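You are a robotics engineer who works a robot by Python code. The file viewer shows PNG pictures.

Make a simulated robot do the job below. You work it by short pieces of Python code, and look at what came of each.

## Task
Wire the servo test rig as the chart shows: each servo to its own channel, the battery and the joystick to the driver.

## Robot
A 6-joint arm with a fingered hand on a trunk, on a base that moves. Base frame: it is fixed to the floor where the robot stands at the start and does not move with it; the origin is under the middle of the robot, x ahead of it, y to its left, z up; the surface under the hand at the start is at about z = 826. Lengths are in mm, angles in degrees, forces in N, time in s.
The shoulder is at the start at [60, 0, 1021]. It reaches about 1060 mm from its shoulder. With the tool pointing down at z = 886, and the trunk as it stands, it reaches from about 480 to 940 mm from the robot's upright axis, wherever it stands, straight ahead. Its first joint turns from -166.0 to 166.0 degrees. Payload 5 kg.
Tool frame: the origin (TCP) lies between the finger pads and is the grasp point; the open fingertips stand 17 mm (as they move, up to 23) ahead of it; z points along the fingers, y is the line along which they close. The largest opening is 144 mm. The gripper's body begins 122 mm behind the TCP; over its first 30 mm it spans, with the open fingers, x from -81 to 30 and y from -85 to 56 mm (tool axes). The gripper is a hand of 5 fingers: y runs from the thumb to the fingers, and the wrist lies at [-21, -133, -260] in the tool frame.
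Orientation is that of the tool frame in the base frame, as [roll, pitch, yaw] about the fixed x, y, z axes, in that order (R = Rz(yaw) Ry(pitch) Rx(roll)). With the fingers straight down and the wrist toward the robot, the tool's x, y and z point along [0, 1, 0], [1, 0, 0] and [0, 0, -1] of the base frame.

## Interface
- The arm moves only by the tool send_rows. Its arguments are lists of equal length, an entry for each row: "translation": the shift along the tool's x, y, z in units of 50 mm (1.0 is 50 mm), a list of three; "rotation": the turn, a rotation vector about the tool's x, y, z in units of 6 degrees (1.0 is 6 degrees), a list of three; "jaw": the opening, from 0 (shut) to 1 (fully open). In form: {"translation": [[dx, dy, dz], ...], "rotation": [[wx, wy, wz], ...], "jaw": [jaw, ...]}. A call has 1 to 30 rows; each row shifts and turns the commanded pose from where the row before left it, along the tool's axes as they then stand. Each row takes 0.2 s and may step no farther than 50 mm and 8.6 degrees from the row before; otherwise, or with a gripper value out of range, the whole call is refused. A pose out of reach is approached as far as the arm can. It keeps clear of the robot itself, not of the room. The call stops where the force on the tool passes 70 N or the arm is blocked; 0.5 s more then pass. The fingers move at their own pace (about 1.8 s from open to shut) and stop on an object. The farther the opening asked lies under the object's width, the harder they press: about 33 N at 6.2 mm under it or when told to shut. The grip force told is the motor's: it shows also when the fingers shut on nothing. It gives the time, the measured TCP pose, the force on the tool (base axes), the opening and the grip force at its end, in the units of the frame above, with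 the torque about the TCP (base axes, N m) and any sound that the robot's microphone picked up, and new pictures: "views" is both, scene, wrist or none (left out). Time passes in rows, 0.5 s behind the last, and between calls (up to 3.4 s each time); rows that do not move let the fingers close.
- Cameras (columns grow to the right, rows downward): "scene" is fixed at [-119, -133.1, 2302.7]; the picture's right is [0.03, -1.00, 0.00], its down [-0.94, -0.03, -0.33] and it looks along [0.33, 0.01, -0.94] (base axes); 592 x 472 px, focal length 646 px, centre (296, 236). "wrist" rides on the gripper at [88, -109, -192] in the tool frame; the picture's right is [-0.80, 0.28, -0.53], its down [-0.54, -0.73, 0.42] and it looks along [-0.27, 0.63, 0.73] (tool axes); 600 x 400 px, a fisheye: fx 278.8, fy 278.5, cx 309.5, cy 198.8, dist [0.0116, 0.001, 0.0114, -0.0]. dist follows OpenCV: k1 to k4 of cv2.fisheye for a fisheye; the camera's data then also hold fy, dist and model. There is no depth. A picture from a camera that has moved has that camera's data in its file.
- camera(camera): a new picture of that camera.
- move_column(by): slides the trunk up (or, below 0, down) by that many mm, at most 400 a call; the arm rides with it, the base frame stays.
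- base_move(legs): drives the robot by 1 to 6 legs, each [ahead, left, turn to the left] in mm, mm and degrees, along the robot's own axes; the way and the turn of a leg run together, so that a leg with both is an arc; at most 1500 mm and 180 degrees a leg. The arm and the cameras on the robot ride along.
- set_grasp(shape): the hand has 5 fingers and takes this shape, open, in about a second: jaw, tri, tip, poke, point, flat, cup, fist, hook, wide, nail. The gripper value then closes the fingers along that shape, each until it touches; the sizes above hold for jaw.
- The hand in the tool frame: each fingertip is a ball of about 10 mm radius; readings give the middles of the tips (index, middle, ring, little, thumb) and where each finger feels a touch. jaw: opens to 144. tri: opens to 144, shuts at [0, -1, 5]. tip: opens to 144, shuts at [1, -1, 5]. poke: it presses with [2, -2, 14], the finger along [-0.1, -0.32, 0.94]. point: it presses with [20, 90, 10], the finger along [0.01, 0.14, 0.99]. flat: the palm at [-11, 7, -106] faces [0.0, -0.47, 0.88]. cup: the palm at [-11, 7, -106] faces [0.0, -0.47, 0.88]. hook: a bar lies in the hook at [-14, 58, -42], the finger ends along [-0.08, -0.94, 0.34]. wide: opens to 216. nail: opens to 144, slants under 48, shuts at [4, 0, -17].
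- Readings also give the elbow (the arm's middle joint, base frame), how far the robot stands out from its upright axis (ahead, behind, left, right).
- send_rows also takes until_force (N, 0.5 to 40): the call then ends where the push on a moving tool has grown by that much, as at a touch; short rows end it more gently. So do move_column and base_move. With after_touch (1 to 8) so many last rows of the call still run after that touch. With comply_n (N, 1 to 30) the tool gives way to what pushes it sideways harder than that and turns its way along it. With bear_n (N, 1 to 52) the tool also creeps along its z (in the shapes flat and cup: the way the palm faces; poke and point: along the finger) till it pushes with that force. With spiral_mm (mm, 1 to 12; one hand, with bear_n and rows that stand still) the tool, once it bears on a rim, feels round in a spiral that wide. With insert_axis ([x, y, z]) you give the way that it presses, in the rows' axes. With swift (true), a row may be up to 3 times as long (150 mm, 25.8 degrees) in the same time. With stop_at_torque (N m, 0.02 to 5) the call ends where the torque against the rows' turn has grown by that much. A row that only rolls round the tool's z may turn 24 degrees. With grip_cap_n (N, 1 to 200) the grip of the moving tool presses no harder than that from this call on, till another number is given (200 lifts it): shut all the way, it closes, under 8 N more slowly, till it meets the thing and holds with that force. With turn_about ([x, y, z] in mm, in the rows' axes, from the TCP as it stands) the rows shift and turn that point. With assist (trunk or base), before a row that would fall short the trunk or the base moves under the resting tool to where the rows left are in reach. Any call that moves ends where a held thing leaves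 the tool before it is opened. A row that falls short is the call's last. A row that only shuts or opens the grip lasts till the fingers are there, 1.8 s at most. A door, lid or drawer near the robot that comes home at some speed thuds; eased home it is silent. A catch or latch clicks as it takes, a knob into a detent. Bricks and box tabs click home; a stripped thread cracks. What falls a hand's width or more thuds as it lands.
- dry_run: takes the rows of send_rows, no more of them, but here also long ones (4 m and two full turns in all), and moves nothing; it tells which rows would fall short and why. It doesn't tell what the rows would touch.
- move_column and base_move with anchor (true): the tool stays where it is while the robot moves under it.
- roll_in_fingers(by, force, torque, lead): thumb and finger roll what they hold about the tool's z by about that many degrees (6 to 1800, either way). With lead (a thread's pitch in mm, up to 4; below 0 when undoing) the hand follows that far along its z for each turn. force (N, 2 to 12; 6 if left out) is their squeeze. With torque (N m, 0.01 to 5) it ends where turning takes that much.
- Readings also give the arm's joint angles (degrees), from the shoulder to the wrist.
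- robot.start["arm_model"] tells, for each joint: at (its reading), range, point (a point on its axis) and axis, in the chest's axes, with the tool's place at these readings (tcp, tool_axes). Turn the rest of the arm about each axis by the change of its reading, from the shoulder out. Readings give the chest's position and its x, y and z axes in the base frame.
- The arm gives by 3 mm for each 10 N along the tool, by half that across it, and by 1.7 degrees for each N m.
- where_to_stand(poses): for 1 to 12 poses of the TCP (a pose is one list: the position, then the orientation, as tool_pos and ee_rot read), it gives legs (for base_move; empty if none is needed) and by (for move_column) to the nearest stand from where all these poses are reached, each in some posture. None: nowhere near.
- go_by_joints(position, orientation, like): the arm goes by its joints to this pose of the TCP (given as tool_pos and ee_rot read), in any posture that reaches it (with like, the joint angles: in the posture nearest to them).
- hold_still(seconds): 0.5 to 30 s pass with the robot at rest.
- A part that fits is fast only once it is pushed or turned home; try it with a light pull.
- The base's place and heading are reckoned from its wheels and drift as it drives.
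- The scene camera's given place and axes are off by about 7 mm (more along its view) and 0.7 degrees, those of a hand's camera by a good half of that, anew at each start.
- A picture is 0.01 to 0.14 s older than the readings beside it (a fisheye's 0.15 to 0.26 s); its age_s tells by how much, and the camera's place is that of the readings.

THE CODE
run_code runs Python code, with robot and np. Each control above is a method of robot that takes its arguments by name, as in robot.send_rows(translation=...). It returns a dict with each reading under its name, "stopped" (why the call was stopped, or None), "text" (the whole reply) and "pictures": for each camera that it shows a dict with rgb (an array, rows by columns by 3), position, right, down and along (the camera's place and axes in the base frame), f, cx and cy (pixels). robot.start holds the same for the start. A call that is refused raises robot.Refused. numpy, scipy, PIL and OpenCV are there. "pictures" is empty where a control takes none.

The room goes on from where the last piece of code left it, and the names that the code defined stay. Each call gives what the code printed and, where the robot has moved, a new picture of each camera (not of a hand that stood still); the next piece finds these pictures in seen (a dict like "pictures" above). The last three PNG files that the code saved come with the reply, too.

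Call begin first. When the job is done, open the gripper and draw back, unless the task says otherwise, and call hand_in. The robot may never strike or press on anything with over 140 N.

Request:
begin()

```text
The code runs in /workdir/runs/start0.
time_s: 0.0
tool_pos: [450.7, 254.6, 1074.7]
ee_rot: [-180.0, 0.0, 90.0]
contact_force: [0.4, -0.5, 1.1]
moment: [-0.01, 0.0, -0.03]
width: 143.7
gripper_force: 0.0
shape: jaw
fingertips: [[9.3, 80.9, 5.2], [-16.6, 81.9, 6.2], [-39.4, 83.0, -0.3], [-60.9, 79.7, -25.9], [0.3, -83.6, 2.3]]
joint angles: [-42.1, -16.7, 0.0, 117.0, -47.0, 63.7, 36.9]
elbow: [12.2, -44.0, 1370.3]
trunk travel left (down, up): [-430.0, 160.0]
robot x, y, heading: [-1.6, 0.3, -0.1]
stands out: [559.0, 319.0, 360.0, 319.0]
chest position: [0.5, 0.9, 1020.0]
chest axes: [[1.0, 0.0, -0.0002], [0.0, 1.0, -0.0008], [0.0002, 0.0008, 1.0]]
at 0 s; pictures: scene, wrist
```

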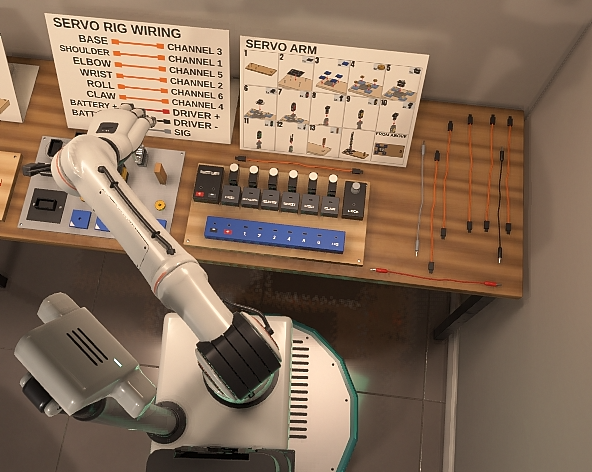

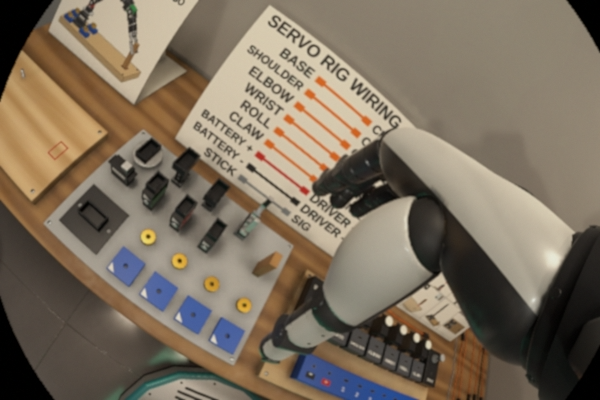

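```python
from PIL import Image
import cv2
print(robot.start.keys())
print(robot.start['arm_model'])
for k,v in robot.start['pictures'].items():
    print(k,{a:b for a,b in v.items() if a!='rgb'})
im=robot.start['pictures']['scene']['rgb']
def crop(im,x0,y0,x1,y1,s,name):
    c=Image.fromarray(im[y0:y1,x0:x1]).resize(((x1-x0)*s,(y1-y0)*s),Image.LANCZOS); c.save(name)
crop(im,180,140,380,280,6,'a.png')
crop(im,360,100,540,300,5,'b.png')
crop(im,30,0,250,150,5,'c.png')
```

```text
dict_keys(['stopped', 'text', 'time_s', 'tool_pos', 'ee_rot', 'contact_force', 'moment', 'width', 'gripper_force', 'shape', 'fingertips', 'joint angles', 'elbow', 'trunk travel left (down, up)', 'robot x, y, heading', 'stands out', 'chest position', 'chest axes', 'pictures', 'arm_model'])
{'at': [-42.07, -16.68, 0.0, 117.0, -46.99, 63.68, 36.94], 'range': [[-164.0, 164.0], [-84.0, 118.0], [0.0, 0.0], [2.0, 147.0], [-164.0, 164.0], [-164.0, 164.0], [-172.0, 172.0]], 'point': [[59.8, -0.7, -171.4], [59.8, -0.9, 0.3], [37.1, -21.4, 101.9], [12.2, -44.1, 350.3], [113.2, 47.2, 365.4], [317.0, 231.1, 315.6], [359.1, 231.2, 259.7]], 'axis': [[0.0002, 0.0008, -1.0], [-0.6701, 0.7423, 0.0005], [0.0, 0.0, 0.0], [-0.6701, 0.7423, 0.0005], [0.7303, 0.6594, -0.1784], [-0.1146, 0.6928, -0.712], [0.6019, 0.0008, -0.7985]], 'slides': [False, False, False, False, False, False, False], 'tcp': [450.4, 252.7, 55.4], 'tool_axes': [[-0.0001, 1.0, 0.0009], [1.0, 0.0001, 0.0002], [0.0002, 0.0009, -1.0]]}
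scene {'position': array([-119. , -133.1, 2302.7]), 'right': array([ 0.0269, -0.9996,  0.    ]), 'down': array([-0.9446, -0.0254, -0.3272]), 'along': array([ 0.327 ,  0.0088, -0.945 ]), 'f': 646.2, 'cx': 296.0, 'cy': 236.0, 'age_s': 0.042}
wrist {'position': array([ 341.5,  342.9, 1266.8]), 'right': array([ 0.2846, -0.7953,  0.5354]), 'down': array([-0.7249, -0.544 , -0.4226]), 'along': array([ 0.6272, -0.2679, -0.7313]), 'f': 278.8, 'cx': 309.5, 'cy': 198.8, 'fy': 278.5, 'dist': array([ 0.0116,  0.001 ,  0.0114, -0.    ]), 'model': 'fisheye', 'age_s': 0.199}
at 0 s; pictures: a.png, b.png, c.png
```

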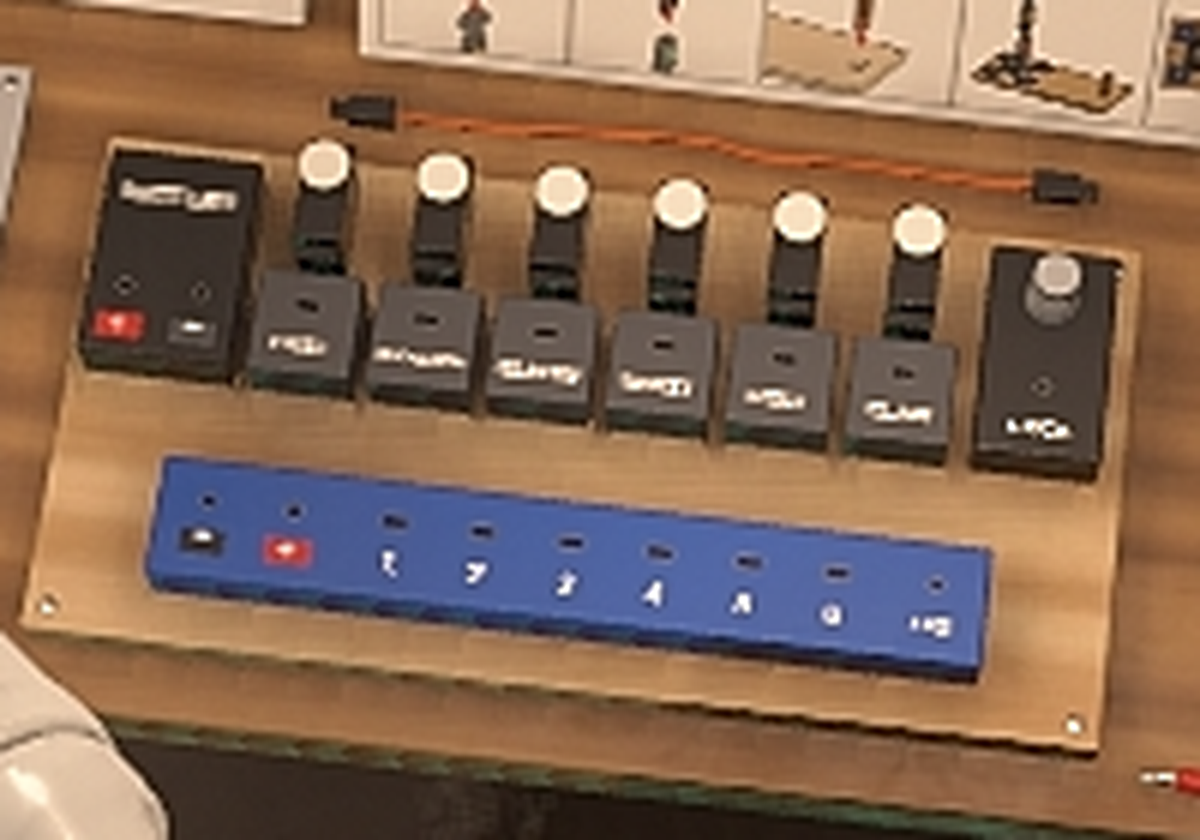

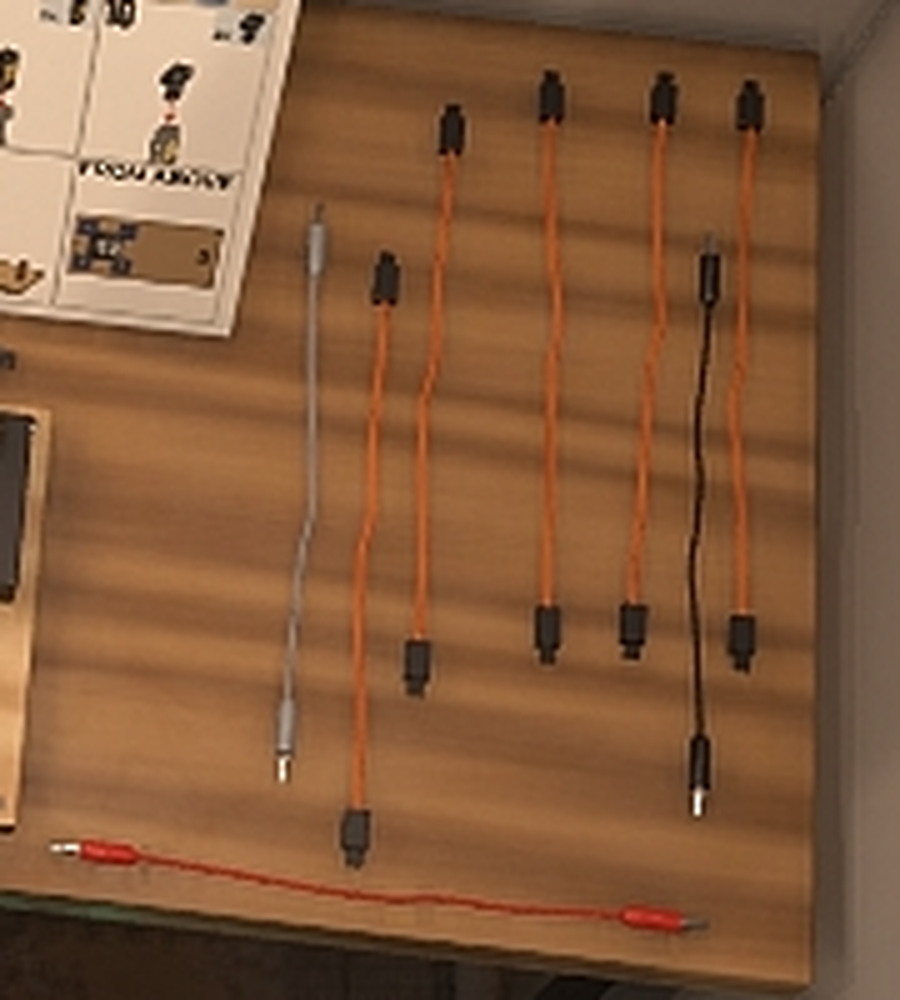

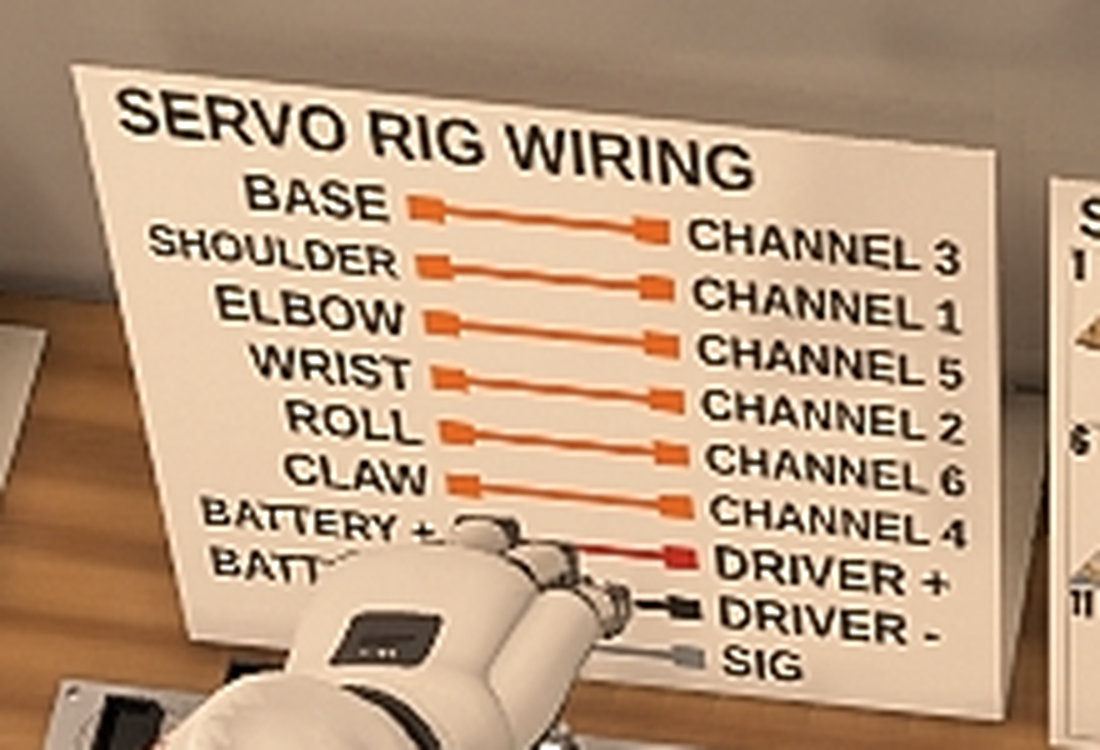

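```python
import time
from scipy.spatial.transform import Rotation as Rot
from scipy.optimize import least_squares
np.set_printoptions(precision=2,suppress=True,linewidth=160)
def ray(cam,u,v):
    if cam.get('model')=='fisheye':
        x=(u-cam['cx'])/cam['f']; y=(v-cam['cy'])/cam['fy']; rd=np.hypot(x,y); k=cam['dist']; th=rd
        for _ in range(10): th=rd/(1+k[0]*th**2+k[1]*th**4+k[2]*th**6+k[3]*th**8)
        s=np.sin(th)/max(rd,1e-9); d=np.array([x*s,y*s,np.cos(th)])
    else:
        d=np.array([(u-cam['cx'])/cam['f'],(v-cam['cy'])/cam['f'],1.]); d/=np.linalg.norm(d)
    return d[0]*cam['right']+d[1]*cam['down']+d[2]*cam['along']
def onz(cam,u,v,z):
    d=ray(cam,u,v); p=cam['position']; return p+d*(z-p[2])/d[2]
def proj(cam,P):
    P=np.asarray(P,float); q=P-cam['position']
    x=q@cam['right'];y=q@cam['down'];z=q@cam['along']
    if cam.get('model')=='fisheye':
        r=np.hypot(x,y); th=np.arctan2(r,z); k=cam['dist']
        td=th*(1+k[0]*th**2+k[1]*th**4+k[2]*th**6+k[3]*th**8); s=td/np.maximum(r,1e-9)
        return np.stack([cam['cx']+cam['f']*x*s,cam['cy']+cam['fy']*y*s],-1)
    return np.stack([cam['cx']+cam['f']*x/z,cam['cy']+cam['f']*y/z],-1)
S0=robot.start['pictures']['scene']
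def A(x,y): return (180+x/6-.5,140+y/6-.5)
def B(x,y): return (360+x/5-.5,100+y/5-.5)
for n,p,z in [('bat+',A(125,285),860),('bat-',A(200,291),860),('base',A(308,305),860),('sh',A(427,320),860),('claw',A(903,373),860),('stick',A(1043,386),860),('d-',A(209,499),850),('d+',A(294,511),850),('1',A(395,521),850),('6',A(837,572),850),('sig',A(936,583),850),
  ('boardFL',A(25,622),835),('boardFR',A(1097,745),835),('boardBR',A(1140,255),835),('lead0L',A(365,112),826),('lead0R',A(1062,187),826),
  ('tabFR',B(810,985),826),('tabBR',B(820,55),826),('tabF',A(100,715),826),('greyN',B(285,725),826),('greyF',B(317,250),826),('redL',B(110,853),826),('redR',B(652,917),826),('o1N',B(355,830),826),('o1F',B(385,285),826),('o5N',B(742,635),826),('o5F',B(750,110),826),('chartR',B(230,335),826),('chartL',A(362,52),826)]:
    print(n,onz(S0,*p,z))
print(robot.start['text'])
```

```text
bat+ [499.74 115.73 860.  ]
bat- [497.92  85.24 860.  ]
base [492.96  41.24 860.  ]
sh [487.7  -7.1 860. ]
claw [ 469.83 -199.11  860.  ]
stick [ 465.73 -255.24  860.  ]
d- [412.21  76.93 850.  ]
d+ [408.03  42.69 850.  ]
1 [404.87   2.2  850.  ]
6 [ 388.09 -174.22  850.  ]
sig [ 384.53 -213.51  850.  ]
boardFL [363.48 148.93 835.  ]
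boardFR [ 323.78 -278.33  835.  ]
boardBR [ 535.15 -297.48  835.  ]
lead0L [595.97  26.65 826.  ]
lead0R [ 569.25 -266.24  826.  ]
tabFR [ 256.29 -651.35  826.  ]
tabBR [ 752.03 -699.66  826.  ]
tabF [328.28 117.54 826.  ]
greyN [ 378.14 -409.89  826.  ]
greyF [ 632.66 -434.76  826.  ]
redL [ 311.78 -324.62  826.  ]
redR [ 287.26 -579.71  826.  ]
o1N [ 326.31 -441.41  826.  ]
o1F [ 613.94 -468.37  826.  ]
o5N [ 430.27 -633.53  826.  ]
o5F [ 718.82 -660.77  826.  ]
chartR [ 584.04 -389.31  826.  ]
chartL [623.93  29.47 826.  ]
time_s: 0.0
tool_pos: [450.7, 254.6, 1074.7]
ee_rot: [-180.0, 0.0, 90.0]
contact_force: [0.4, -0.5, 1.1]
moment: [-0.01, 0.0, -0.03]
width: 143.7
gripper_force: 0.0
shape: jaw
fingertips: [[9.3, 80.9, 5.2], [-16.6, 81.9, 6.2], [-39.4, 83.0, -0.3], [-60.9, 79.7, -25.9], [0.3, -83.6, 2.3]]
joint angles: [-42.1, -16.7, 0.0, 117.0, -47.0, 63.7, 36.9]
elbow: [12.2, -44.0, 1370.3]
trunk travel left (down, up): [-430.0, 160.0]
robot x, y, heading: [-1.6, 0.3, -0.1]
stands out: [559.0, 319.0, 360.0, 319.0]
chest position: [0.5, 0.9, 1020.0]
chest axes: [[1.0, 0.0, -0.0002], [0.0, 1.0, -0.0008], [0.0002, 0.0008, 1.0]]
at 0 s; pictures: none, as the robot has not moved
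```

```python
AM=robot.start['arm_model']
q0=np.array(AM['at']); PT=np.array(AM['point']); AX=np.array(AM['axis']); RNG=np.array(AM['range'])
TCP0=np.array(AM['tcp']); R0=np.array(AM['tool_axes']).T
JI=[0,1,3,4,5,6]
def fk(q,links=False):
    R=np.eye(3); t=np.zeros(3); pts=[]
    for i in range(7):
        pts.append(R@PT[i]+t)
        if i==2: continue
        a=AX[i]/np.linalg.norm(AX[i])
        Ri=Rot.from_rotvec(a*np.radians(q[i]-q0[i])).as_matrix(); ti=PT[i]-Ri@PT[i]
        t=R@ti+t; R=R@Ri
    if links: return R@TCP0+t,R@R0,np.array(pts)
    return R@TCP0+t,R@R0
def Rm(rpy): return Rot.from_euler('xyz',rpy,degrees=True).as_matrix()
def rpy(R): return Rot.from_matrix(R).as_euler('xyz',degrees=True)
ST={'r':robot.start}
def upd(r):
    ST['r']=r; return r
def pose(r=None):
    r=r or ST['r']; return np.array(r['tool_pos'],float),Rm(r['ee_rot'])
def chest(r=None):
    r=r or ST['r']; return np.array(r['chest position'],float),np.array(r['chest axes'],float).T
def ik(p,R,qi,ch=None):
    c,C=ch or chest(); pl=C.T@(np.asarray(p)-c); Rl=C.T@R
    def f(x):
        q=np.zeros(7); q[JI]=x; a,b=fk(q)
        return np.r_[a-pl,200*Rot.from_matrix(b@Rl.T).as_rotvec()]
    x0=np.clip(np.array(qi,float)[JI],RNG[JI,0]+.1,RNG[JI,1]-.1)
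    s=least_squares(f,x0,bounds=(RNG[JI,0],RNG[JI,1]),max_nfev=60)
    q=np.zeros(7); q[JI]=s.x
    return q,np.linalg.norm(s.fun)
def brief(r=None):
    r=r or ST['r']
    print('t',r['time_s'],'pos',r['tool_pos'],'rot',r['ee_rot'],'F',r['contact_force'],'M',r.get('moment'),'w',r['width'],'g',r['gripper_force'],'q',r['joint angles'],'stop',r['stopped'])
def rows_to(p0,R0_,p1,R1,step=30,astep=6,n=None):
    rv=Rot.from_matrix(R0_.T@R1).as_rotvec(); ang=np.degrees(np.linalg.norm(rv)); d=np.linalg.norm(p1-p0)
    n=n or int(max(1,np.ceil(d/step),np.ceil(ang/astep)))
    T=[];W=[];Rc=R0_.copy()
    for i in range(n):
        T.append((Rc.T@(p1-p0)/n/50).tolist()); W.append((np.degrees(rv)/n/6).tolist())
        Rc=Rc@Rot.from_rotvec(rv/n).as_matrix()
    return T,W
r=upd(robot.set_grasp(shape='nail')); print(r['text'])
for j in [0.5,0.33,0.2,0.12,0.06,0.0]:
    r=upd(robot.send_rows(translation=[[0,0,0]]*2,rotation=[[0,0,0]]*2,jaw=[j]*2,views='wrist'))
    print(j,r['width'],r['fingertips'],r['tool_pos'],r['time_s'])
    if j==0.12: Image.fromarray(r['pictures']['wrist']['rgb']).resize((1200,800),Image.LANCZOS).save('a.png')
print(r['text'])
```

```text
time_s: 0.9
tool_pos: [451.0, 255.0, 1076.0]
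ee_rot: [-180.0, 0.1, 90.0]
contact_force: [-0.2, 0.2, 0.0]
moment: [-0.04, 0.01, 0.02]
width: 139.9
gripper_force: 0.0
shape: nail
fingertips: [[0.8, 76.3, 5.0], [-12.8, -5.3, -60.0], [-36.2, -10.5, -75.1], [-52.7, -13.4, -79.2], [0.3, -83.6, 2.3]]
joint angles: [-42.1, -16.6, 0.0, 116.9, -47.1, 63.9, 36.9]
elbow: [16.7, -43.1, 1371.9]
trunk travel left (down, up): [-430.0, 160.0]
robot x, y, heading: [-1.6, 0.3, -0.1]
stands out: [540.0, 319.0, 360.0, 319.0]
chest position: [0.5, 0.9, 1020.0]
chest axes: [[1.0, 0.0, -0.0002], [0.0, 1.0, -0.0008], [0.0002, 0.0008, 1.0]]
0.5 71.6 [[-0.3, 45.9, 5.5], [-13.8, -5.2, -66.1], [-35.0, -10.1, -79.1], [-51.5, -11.6, -88.0], [0.9, -46.6, 4.6]] [451.0, 253.3, 1076.4] 3.5
0.33 45.3 [[2.1, 34.2, -16.1], [-13.8, -5.2, -66.1], [-35.0, -10.1, -79.1], [-51.5, -11.6, -88.0], [2.2, -35.1, -17.8]] [451.1, 253.3, 1076.1] 5.0
0.2 27.7 [[2.8, 22.8, -15.8], [-13.3, -6.0, -68.3], [-35.0, -10.1, -79.1], [-50.9, -11.4, -88.1], [3.3, -25.0, -18.0]] [451.1, 253.3, 1076.2] 6.2
0.12 15.6 [[3.8, 18.1, -16.1], [-11.3, -4.9, -67.2], [-34.4, -10.2, -77.6], [-52.3, -10.7, -88.5], [3.0, -18.7, -18.7]] [451.1, 253.3, 1076.1] 7.5
0.06 8.0 [[3.4, 15.1, -15.8], [-11.7, -5.8, -66.5], [-34.4, -10.2, -77.6], [-52.1, -11.9, -87.8], [3.1, -15.5, -17.7]] [451.1, 253.3, 1076.1] 8.8
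0.0 0.0 [[5.3, 6.6, -17.1], [-12.4, -6.1, -73.0], [-35.9, -9.9, -82.9], [-50.8, -10.5, -92.9], [1.8, -7.6, -20.1]] [451.1, 253.3, 1076.2] 9.8
time_s: 9.8
tool_pos: [451.1, 253.3, 1076.2]
ee_rot: [-180.0, 0.1, 90.0]
contact_force: [0.6, -0.1, -0.4]
mean force: [0.11, -0.27, -0.12]
moment: [0.0, -0.02, -0.01]
width: 0.0
gripper_force: 33.2
shape: nail
fingertips: [[5.3, 6.6, -17.1], [-12.4, -6.1, -73.0], [-35.9, -9.9, -82.9], [-50.8, -10.5, -92.9], [1.8, -7.6, -20.1]]
joint angles: [-42.0, -16.8, 0.0, 117.0, -47.0, 63.9, 36.7]
elbow: [13.1, -45.9, 1368.7]
joints allow a turn about the tool's z of: [110.0, -140.0]
trunk travel left (down, up): [-430.0, 160.0]
robot x, y, heading: [-1.6, 0.3, -0.1]
stands out: [520.0, 319.0, 359.0, 319.0]
chest position: [0.5, 0.9, 1020.0]
chest axes: [[1.0, 0.0, -0.0002], [0.0, 1.0, -0.0008], [0.0002, 0.0008, 1.0]]
at 10 s; pictures: scene, wrist, a.png
```

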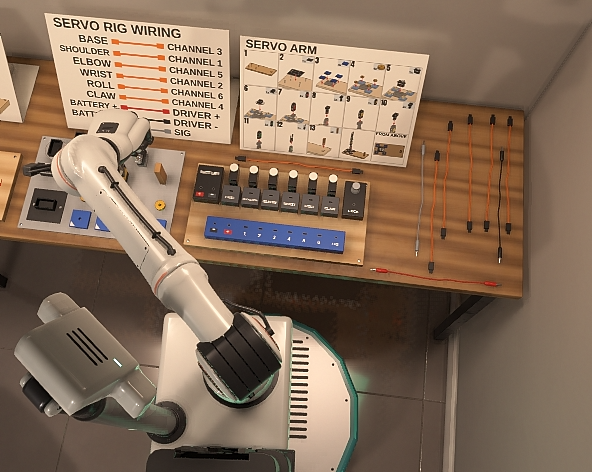

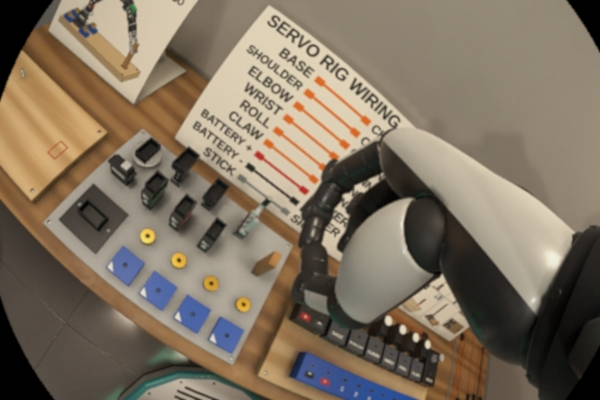

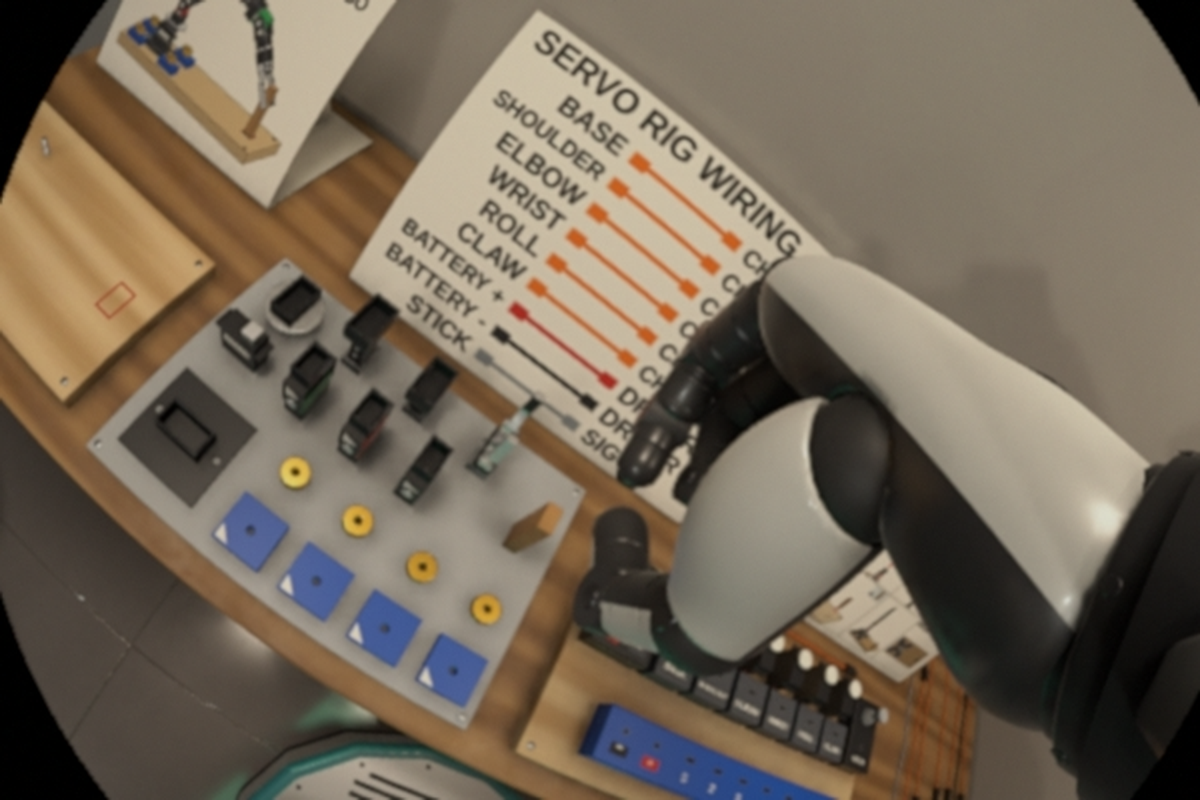

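```python
r=upd(robot.set_grasp(shape='tip')); print(r['fingertips'])
for j in [0.33,0.2,0.12,0.06,0.0]:
    r=upd(robot.send_rows(translation=[[0,0,0]]*2,rotation=[[0,0,0]]*2,jaw=[j]*2,views='wrist'))
    print(j,r['width'],r['fingertips'],r['tool_pos'],r['time_s'])
    if j==0.12: Image.fromarray(r['pictures']['wrist']['rgb']).resize((1200,800),Image.LANCZOS).save('a.png')
q=np.array(r['joint angles']); c,C=chest(); a,b=fk(q); print(C@a+c,rpy(C@b))
```

```text
[[0.3, 77.0, 5.4], [-13.4, -6.8, -67.5], [-35.5, -11.0, -82.2], [-52.5, -11.1, -89.7], [-0.3, -79.7, 4.2]]
0.33 44.1 [[0.0, 32.7, 5.6], [-13.4, -6.8, -67.5], [-35.6, -10.3, -79.7], [-51.8, -12.2, -87.3], [0.2, -33.3, 4.9]] [451.1, 253.3, 1076.1] 13.1
0.2 29.0 [[0.9, 24.2, 5.0], [-12.6, -5.0, -67.9], [-35.5, -10.3, -77.2], [-51.4, -11.5, -87.7], [-1.0, -26.2, 4.3]] [451.1, 253.3, 1076.1] 14.2
0.12 13.9 [[1.2, 17.0, 5.9], [-12.4, -5.0, -66.5], [-34.9, -10.2, -79.3], [-51.5, -10.8, -88.2], [0.1, -18.0, 4.4]] [451.1, 253.3, 1076.1] 15.7
0.06 8.1 [[0.5, 13.0, 5.3], [-12.4, -5.0, -66.5], [-35.8, -10.1, -77.2], [-51.3, -12.2, -87.9], [-0.9, -15.3, 4.1]] [451.1, 253.3, 1076.1] 16.4
0.0 0.2 [[2.3, 6.7, 5.8], [-11.8, -4.5, -72.0], [-35.2, -10.6, -83.4], [-51.3, -10.9, -92.6], [-1.6, -8.4, 3.8]] [451.1, 253.3, 1076.2] 17.6
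[ 450.46  252.37 1075.67] [-179.94    0.09   89.97]
at 18 s; pictures: scene, wrist, a.png
```

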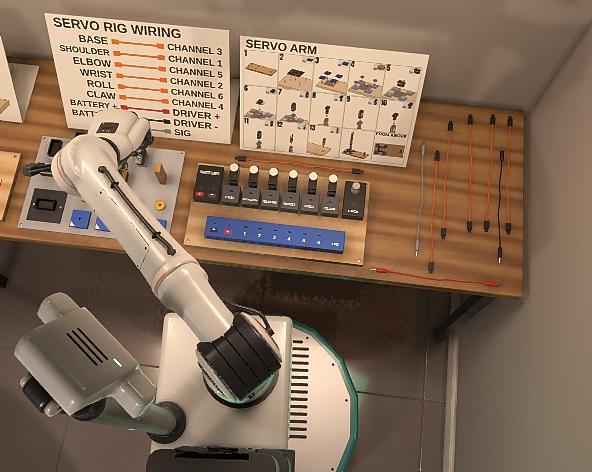

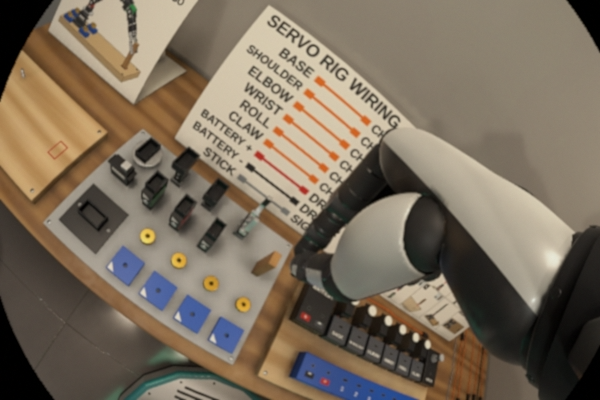

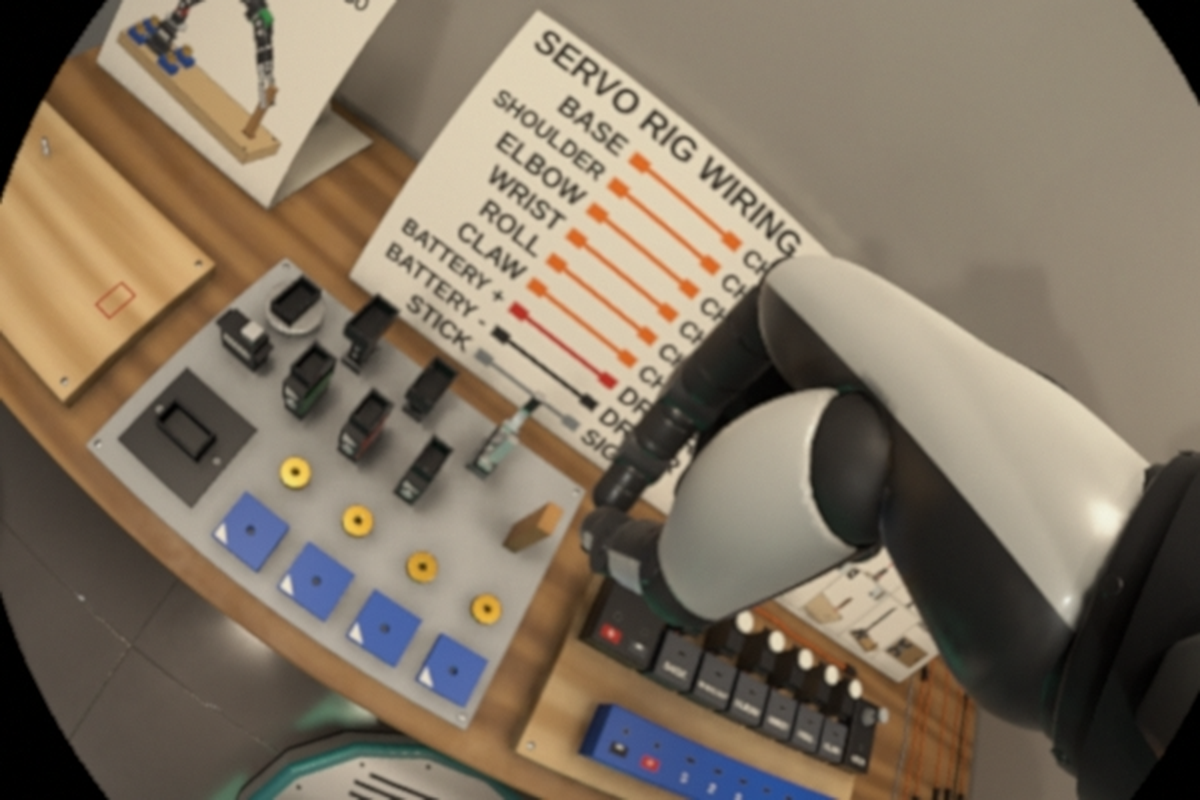

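```python
W0=robot.start['pictures']['wrist']; p_,R_=pose(robot.start)
CAMP=R_.T@(W0['position']-p_); CAMR=R_.T@np.array([W0['right'],W0['down'],W0['along']]).T
print(CAMP,CAMR)
JAW={'j':0.0}
def send(T,W,jaw=None,**kw):
    if jaw is None: jaw=JAW['j']
    J=list(jaw) if hasattr(jaw,'__len__') else [float(jaw)]*len(T)
    JAW['j']=J[-1]
    r=None
    for i in range(0,len(T),30):
        r=upd(robot.send_rows(translation=T[i:i+30],rotation=W[i:i+30],jaw=J[i:i+30],**kw))
        if r['stopped']: print('STOPPED:',r['stopped']); break
    return r
def path_rows(P):
    T=[];W=[]
    for (pa,Ra),(pb,Rb) in zip(P[:-1],P[1:]):
        T.append((Ra.T@(pb-pa)/50).tolist()); W.append((np.degrees(Rot.from_matrix(Ra.T@Rb).as_rotvec())/6).tolist())
    return T,W
def jpath(q1,step=35,astep=6.5,q=None):
    q=np.array(ST['r']['joint angles'],float) if q is None else q; c,C=chest(); q1=np.array(q1,float)
    n=2
    while True:
        P=[fk(q+(q1-q)*i/n) for i in range(n+1)]; P=[(C@a+c,C@b) for a,b in P]
        T,W=path_rows(P)
        if np.linalg.norm(T,axis=1).max()*50<=step and np.linalg.norm(W,axis=1).max()*6<=astep: break
        n+=1
    return P,T,W
def qnow(): return np.array(ST['r']['joint angles'],float)
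def showq(q):
    c,C=chest(); a,b,L=fk(np.array(q,float),True); a=C@a+c; b=C@b; L=L@C.T+c
    print('q',np.array(q),'tcp',a,'elbow',L[3],'wrist',L[5],'cam',a+b@CAMP,'look',b@CAMR[:,2],'z',b[:,2])
for q in [[30,-16,0,100,0,60,0],[40,-16,0,90,60,90,0],[40,-16,0,90,70,100,0],[40,-16,0,90,70,100,60],[40,-16,0,90,70,100,-60],[30,-16,0,90,-70,100,0],[30,-16,0,90,-70,-100,0],[30,0,0,90,-60,120,0],[30,0,0,90,0,130,0],[50,0,0,80,0,130,0]]:
    showq(q)
```

```text
[  88.3 -109.2 -192.1] [[-0.8  -0.54 -0.27]
 [ 0.28 -0.72  0.63]
 [-0.54  0.42  0.73]]
q [ 30 -16   0 100   0  60   0] tcp [ 557.32 -168.23 1237.65] elbow [   8.35   29.94 1371.07] wrist [ 358.2  -171.94 1452.83] cam [ 463.27  -93.72 1443.14] look [ 0.55 -0.38 -0.74] z [ 0.34  0.3  -0.89]
q [ 40 -16   0  90  60  90   0] tcp [ 517.32   -5.13 1555.48] elbow [  14.33   38.5  1371.07] wrist [ 308.28 -207.93 1521.74] cam [ 362.37 -167.57 1634.42] look [ 0.8   0.55 -0.26] z [0.31 0.94 0.12]
q [ 40 -16   0  90  70 100   0] tcp [ 467.39   19.51 1616.22] elbow [  14.33   38.5  1371.07] wrist [ 308.29 -207.92 1521.75] cam [ 345.13 -182.56 1645.24] look [ 0.68  0.73 -0.06] z [0.1  0.94 0.33]
q [ 40 -16   0  90  70 100  60] tcp [ 501.19  -18.59 1635.38] elbow [  14.33   38.5  1371.07] wrist [ 308.29 -207.92 1521.75] cam [ 420.83 -236.4  1583.15] look [0.49 0.87 0.08] z [0.35 0.58 0.74]
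q [ 40 -16   0  90  70 100 -60] tcp [ 469.19   33.56 1563.68] elbow [  14.33   38.5  1371.07] wrist [ 308.29 -207.92 1521.75] cam [ 279.19 -105.42 1598.5 ] look [0.84 0.54 0.06] z [ 0.29  0.93 -0.24]
q [ 30 -16   0  90 -70 100   0] tcp [ 328.5  -327.05 1279.92] elbow [   8.35   29.94 1371.07] wrist [ 340.54 -161.81 1521.82] cam [ 426.74 -164.04 1422.74] look [-0.24 -0.8  -0.55] z [-0.29 -0.18 -0.94]
q [  30  -16    0   90  -70 -100    0] tcp [ 562.65   28.61 1502.68] elbow [   8.35   29.94 1371.07] wrist [ 340.54 -161.81 1521.82] cam [ 452.82 -177.11 1455.4 ] look [ 0.44  0.9  -0.01] z [0.86 0.4  0.33]
q [ 30   0   0  90 -60 120   0] tcp [ 374.62 -234.95 1129.84] elbow [  94.1   -19.56 1373.99] wrist [ 449.41 -224.65 1413.15] cam [ 523.11 -189.73 1310.2 ] look [-0.48 -0.34 -0.81] z [-0.41  0.39 -0.82]
q [ 30   0   0  90   0 130   0] tcp [ 494.33   22.83 1262.35] elbow [  94.1   -19.56 1373.99] wrist [ 449.43 -224.61 1413.08] cam [ 551.67 -142.79 1423.3 ] look [-0.07  0.62 -0.78] z [-0.11  0.98 -0.14]
q [ 50   0   0  80   0 130   0] tcp [ 485.23 -138.07 1320.55] elbow [  85.35  -29.95 1373.99] wrist [ 340.75 -334.19 1483.73] cam [ 463.2  -290.36 1502.06] look [ 0.24  0.5  -0.83] z [ 0.26  0.94 -0.24]
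at 18 s; pictures: none, as the robot has not moved
```

```python
for q in [[45,-10,0,85,-75,135,0],[50,-10,0,85,-80,130,0],[50,-10,0,85,-90,130,-30],[50,-10,0,85,-90,130,30]]:
    showq(q)
q1=[0,-10,0,90,-50,80,20]
showq(q1)
P,T,W=jpath(q1); print(len(T)); print(np.array([p for p,_ in P]))
print(robot.dry_run(translation=T,rotation=W,jaw=[0.1]*len(T))['text'])
P,T,W=jpath([50,-10,0,85,-85,130,0],q=np.array(q1,float)); print(len(T)); print(np.array([p for p,_ in P]))
```

```text
q [ 45 -10   0  85 -75 135   0] tcp [ 254.41 -287.5  1234.67] elbow [  44.01   16.2  1375.41] wrist [ 317.07 -256.81 1519.44] cam [ 401.46 -280.48 1421.62] look [-0.56 -0.23 -0.79] z [-0.16  0.36 -0.92]
q [ 50 -10   0  85 -80 130   0] tcp [ 201.98 -335.87 1247.01] elbow [  45.48   17.56 1375.41] wrist [ 293.71 -278.22 1519.45] cam [ 366.91 -316.85 1417.47] look [-0.65 -0.29 -0.71] z [-0.23  0.27 -0.94]
q [ 50 -10   0  85 -90 130 -30] tcp [ 142.31 -344.95 1277.43] elbow [  45.48   17.56 1375.41] wrist [ 293.71 -278.21 1519.47] cam [ 337.63 -277.97 1395.69] look [-0.71 -0.46 -0.54] z [-0.6   0.23 -0.76]
q [ 50 -10   0  85 -90 130  30] tcp [ 180.96 -382.47 1269.7 ] elbow [  45.48   17.56 1375.41] wrist [ 293.71 -278.21 1519.47] cam [ 339.89 -377.34 1446.73] look [-0.72 -0.21 -0.66] z [-0.1  -0.   -0.99]
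q [  0 -10   0  90 -50  80  20] tcp [ 568.62  -81.6  1237.54] elbow [  37.36   -0.02 1375.41] wrist [ 434.59    0.02 1485.2 ] cam [ 527.7    65.71 1419.88] look [ 0.36 -0.64 -0.68] z [ 0.07 -0.05 -1.  ]
12
[[ 450.46  252.37 1075.67]
 [ 470.6   230.92 1089.47]
 [ 489.2   207.81 1103.26]
 [ 506.15  183.17 1117.01]
 [ 521.32  157.15 1130.71]
 [ 534.6   129.88 1144.36]
 [ 545.9   101.55 1157.95]
 [ 555.13   72.29 1171.46]
 [ 562.24   42.3  1184.88]
 [ 567.17   11.73 1198.21]
 [ 569.89  -19.22 1211.44]
 [ 570.37  -50.39 1224.55]
 [ 568.62  -81.6  1237.54]]
every row is in reach
fingertips at the last pose, as now bent (base frame): [[575.0, -83.0, 1231.0], [552.0, -83.0, 1309.0], [533.0, -97.0, 1320.0], [521.0, -108.0, 1327.0], [562.0, -77.0, 1232.0]]
18
[[ 568.62  -81.6  1237.54]
 [ 554.16 -111.53 1236.73]
 [ 537.96 -139.95 1236.27]
 [ 520.2  -166.73 1236.14]
 [ 501.03 -191.77 1236.33]
 [ 480.63 -214.99 1236.8 ]
 [ 459.18 -236.32 1237.53]
 [ 436.86 -255.72 1238.5 ]
 [ 413.86 -273.17 1239.67]
 [ 390.36 -288.65 1241.02]
 [ 366.55 -302.19 1242.53]
 [ 342.59 -313.82 1244.16]
 [ 318.64 -323.6  1245.89]
 [ 294.88 -331.59 1247.69]
 [ 271.44 -337.87 1249.55]
 [ 248.44 -342.54 1251.43]
 [ 226.02 -345.72 1253.31]
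 [ 204.26 -347.53 1255.18]
 [ 183.26 -348.08 1257.  ]]
at 18 s; pictures: scene, wrist
```

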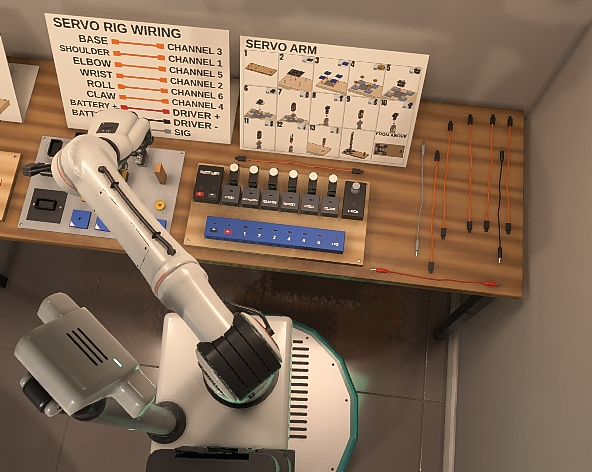

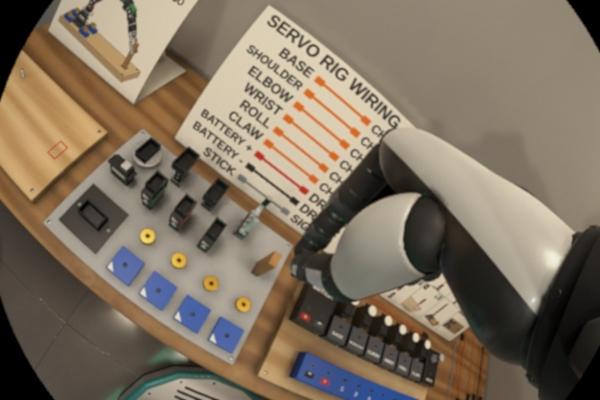

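```python
PICS=[]
def snap(name=None,s=2,tag=''):
    c=robot.camera(camera='wrist')['pictures']['wrist']; c=dict(c); c['pose']=pose(); c['tag']=tag; c['base']=ST['r']['robot x, y, heading']; c['q']=qnow(); c['tips']=np.array(ST['r']['fingertips']); PICS.append(c)
    if name: Image.fromarray(c['rgb']).resize((600*s,400*s),Image.LANCZOS).save(name)
    return len(PICS)-1
def movej(q,jaw=None,**kw):
    P,T,W=jpath(q); return send(T,W,jaw,**kw)
movej(q1,0.12); brief(); snap('a.png')
movej([50,-10,0,85,-85,130,0]); brief(); snap('b.png')
```

```text
t 21.2 pos [569.1, -80.9, 1236.0] rot [174.9, -0.4, 50.4] F [-0.1, -0.9, -0.5] M [0.0, -0.01, 0.0] w 14.7 g 0.0 q [-0.1, -10.1, 0.0, 90.3, -50.1, 79.7, 20.5] stop None
t 25.4 pos [184.8, -349.1, 1258.2] rot [-174.0, 20.6, -22.1] F [0.3, -0.1, -0.3] M [0.0, 0.01, -0.03] w 14.7 g 0.0 q [50.1, -9.7, 0.0, 84.6, -85.0, 130.1, -0.6] stop None
at 25 s; pictures: scene, wrist, a.png, b.png
```

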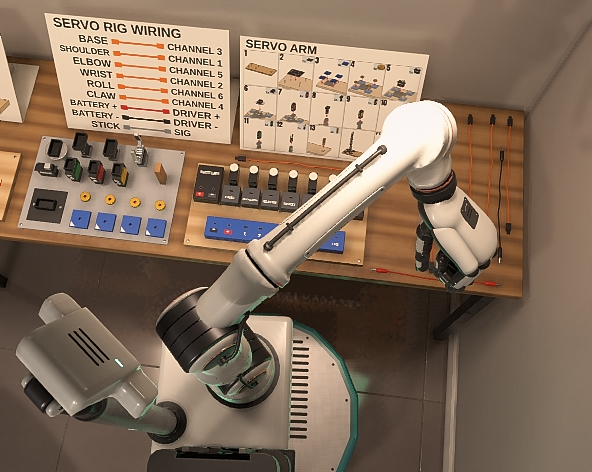

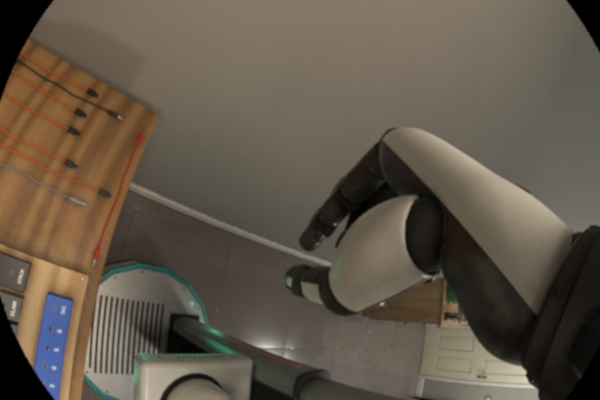

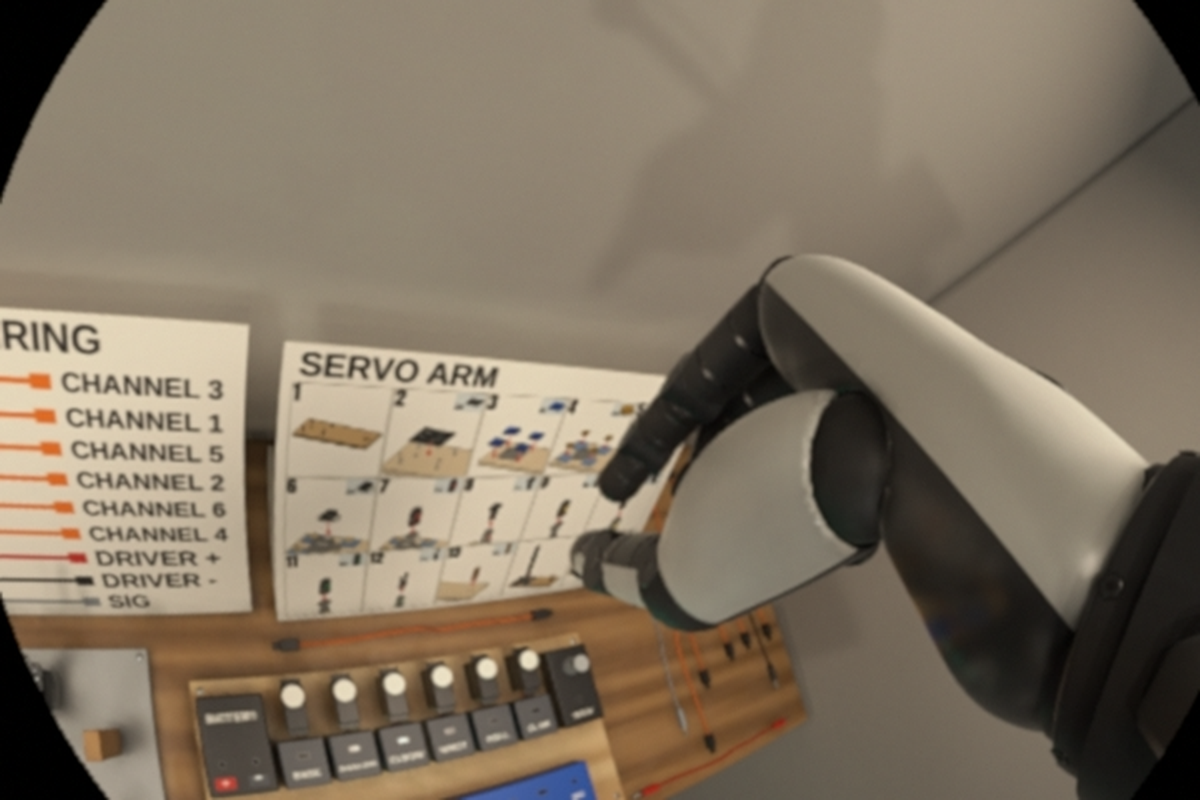

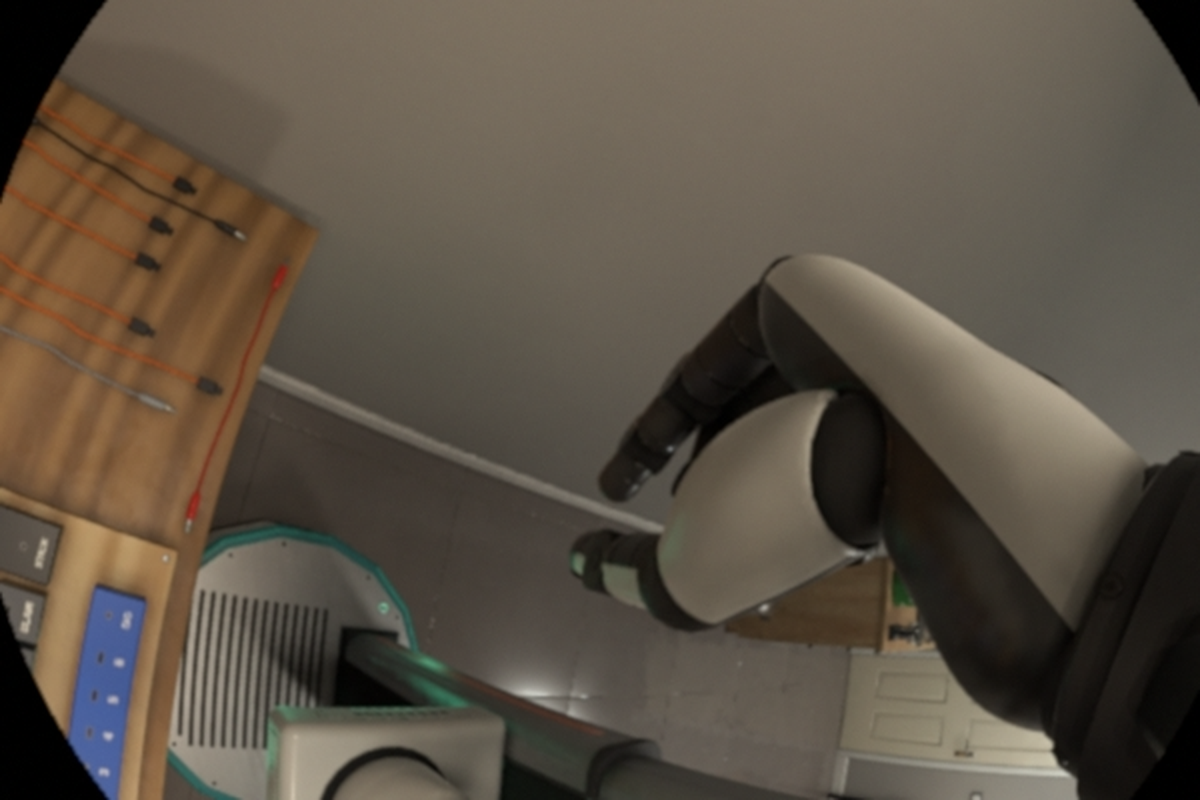

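```python
print(onz(PICS[1],363,315,0),onz(PICS[1],131,188,0),onz(PICS[1],330,267,0))
print(onz(S0,448,460,0),onz(S0,449,340,0))
YAW=-5.3
def Rz(a): return Rot.from_euler('z',a,degrees=True).as_matrix()
def Rtool(az,tilt):
    # horizontal direction az = where tool +x points when upright; tilt>0: fingers lean toward az (-x side low); tilt<0: +x side low
    h=np.array([np.cos(np.radians(az)),np.sin(np.radians(az)),0]); u=np.array([0,0,1.]); t=np.radians(tilt)
    z=h*np.sin(t)-u*np.cos(t); x=h*np.cos(t)+u*np.sin(t); return np.array([x,np.cross(z,x),z]).T
def iks(p,R,ch=None,n=12):
    out=[]; rs=np.random.RandomState(0)
    for q4 in (-120,-40,40,120):
      for q5 in (-70,70):
        for q6 in (-110,0,110):
            q,e=ik(p,R,[0,10,0,100,q4,q5,q6],ch)
            if e<0.5 and not any(np.abs(q-o).max()<2 for o in out): out.append(q)
    return out
for bx,by,bz in [(-180,-150,1020)]:
    ch=(np.array([bx,by,bz],float),np.eye(3))
    for n,p,R in [('farR',(719,-661,836),Rtool(YAW,40)),('far1',(614,-468,836),Rtool(YAW,40)),('d3',(398,-68,875),Rtool(YAW+180,-50)),('d-',(412,77,875),Rtool(YAW+180,-50)),('sig',(385,-214,875),Rtool(YAW+180,-50)),('bat',(500,116,880),Rtool(YAW+180,-50)),('stick',(466,-255,880),Rtool(YAW+180,-50)),
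        ('frontR',(330,-200,840),Rtool(YAW-90,40)),('frontL',(350,50,840),Rtool(YAW+90,40)),('toward',(350,-100,840),Rtool(YAW+180,40)),('l0R',(569,-266,836),Rtool(YAW-90,40)),('l0L',(596,26,836),Rtool(YAW+90,40))]:
        print(n,[list(np.round(q[JI]).astype(int)) for q in iks(p,R,ch)].__repr__().replace('np.int64',''))
```

```text
[-2114.35   -85.39     0.  ] [ 121.76 -651.34    0.  ] [-1500.78  -506.84     0.  ]
[-106.19 -644.65    0.  ] [ 299.56 -668.49    0.  ]
farR [[(28), (75), (29), (-49), (40), (95)], [(28), (74), (29), (151), (-40), (-65)]]
far1 [[(17), (40), (92), (-94), (34), (156)], [(17), (40), (92), (103), (-34), (-6)]]
d3 [[(6), (3), (142), (-60), (-46), (-12)], [(6), (3), (142), (96), (46), (144)]]
d- [[(-19), (7), (137), (-33), (-32), (-28)], [(-18), (7), (137), (131), (32), (136)]]
sig [[(30), (7), (137), (-77), (-63), (-3)], [(30), (7), (137), (69), (63), (143)]]
bat [[(-20), (18), (120), (-41), (-27), (-22)], [(-20), (18), (120), (126), (27), (145)]]
stick [[(29), (18), (121), (-81), (-63), (4)], [(29), (18), (121), (65), (63), (150)]]
frontR [[(-11), (43), (86), (-155), (-125), (80)], [(-11), (43), (86), (-63), (125), (172)]]
frontL [[(-5), (8), (143), (-44), (-34), (92)], [(-5), (8), (143), (119), (34), (-105)]]
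toward [[(9), (48), (77), (-105), (-118), (131)], [(9), (48), (77), (-5), (118), (-129)]]
l0R []
l0L [[(-1), (37), (97), (-80), (-31), (127)], [(-1), (37), (97), (84), (31), (-68)]]
at 25 s; pictures: none, as the robot has not moved
```

```python
movej([0,-15,0,100,-60,70,20]); brief()
r=upd(robot.base_move(legs=[[-190,0,0],[0,-150,0]])); print(r['text'])
print({a:b for a,b in r['pictures']['scene'].items() if a!='rgb'})
```

```text
t 29.4 pos [556.0, -134.0, 1226.7] rot [165.4, 12.7, 54.3] F [0.5, -0.8, -0.6] M [0.01, 0.01, 0.01] w 14.7 g 0.0 q [-0.1, -14.7, 0.0, 100.1, -60.7, 70.2, 20.4] stop None
time_s: 32.2
tool_pos: [368.5, -286.9, 1228.9]
ee_rot: [165.5, 12.7, 54.4]
contact_force: [0.3, -0.4, -0.1]
moment: [0.0, -0.01, -0.04]
width: 14.7
gripper_force: 0.1
shape: tip
fingertips: [[1.1, 19.4, 6.0], [-11.8, -4.0, -67.4], [-35.6, -9.5, -78.4], [-51.4, -12.1, -88.1], [0.3, -20.3, 3.8]]
joint angles: [0.0, -14.7, 0.0, 99.9, -60.5, 70.2, 20.2]
elbow: [-181.9, -151.0, 1371.5]
trunk travel left (down, up): [-430.0, 160.0]
robot x, y, heading: [-188.4, -154.2, 0.0]
stands out: [608.0, 319.0, 319.0, 319.0]
chest position: [-187.3, -153.7, 1020.2]
chest axes: [[1.0, 0.0014, -0.0004], [-0.0014, 1.0, -0.0002], [0.0004, 0.0002, 1.0]]
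{'position': array([-119. , -133.1, 2302.7]), 'right': array([ 0.03, -1.  ,  0.  ]), 'down': array([-0.94, -0.03, -0.33]), 'along': array([ 0.33,  0.01, -0.94]), 'f': 646.2, 'cx': 296.0, 'cy': 236.0, 'age_s': 0.095}
at 32 s; pictures: scene, wrist
```

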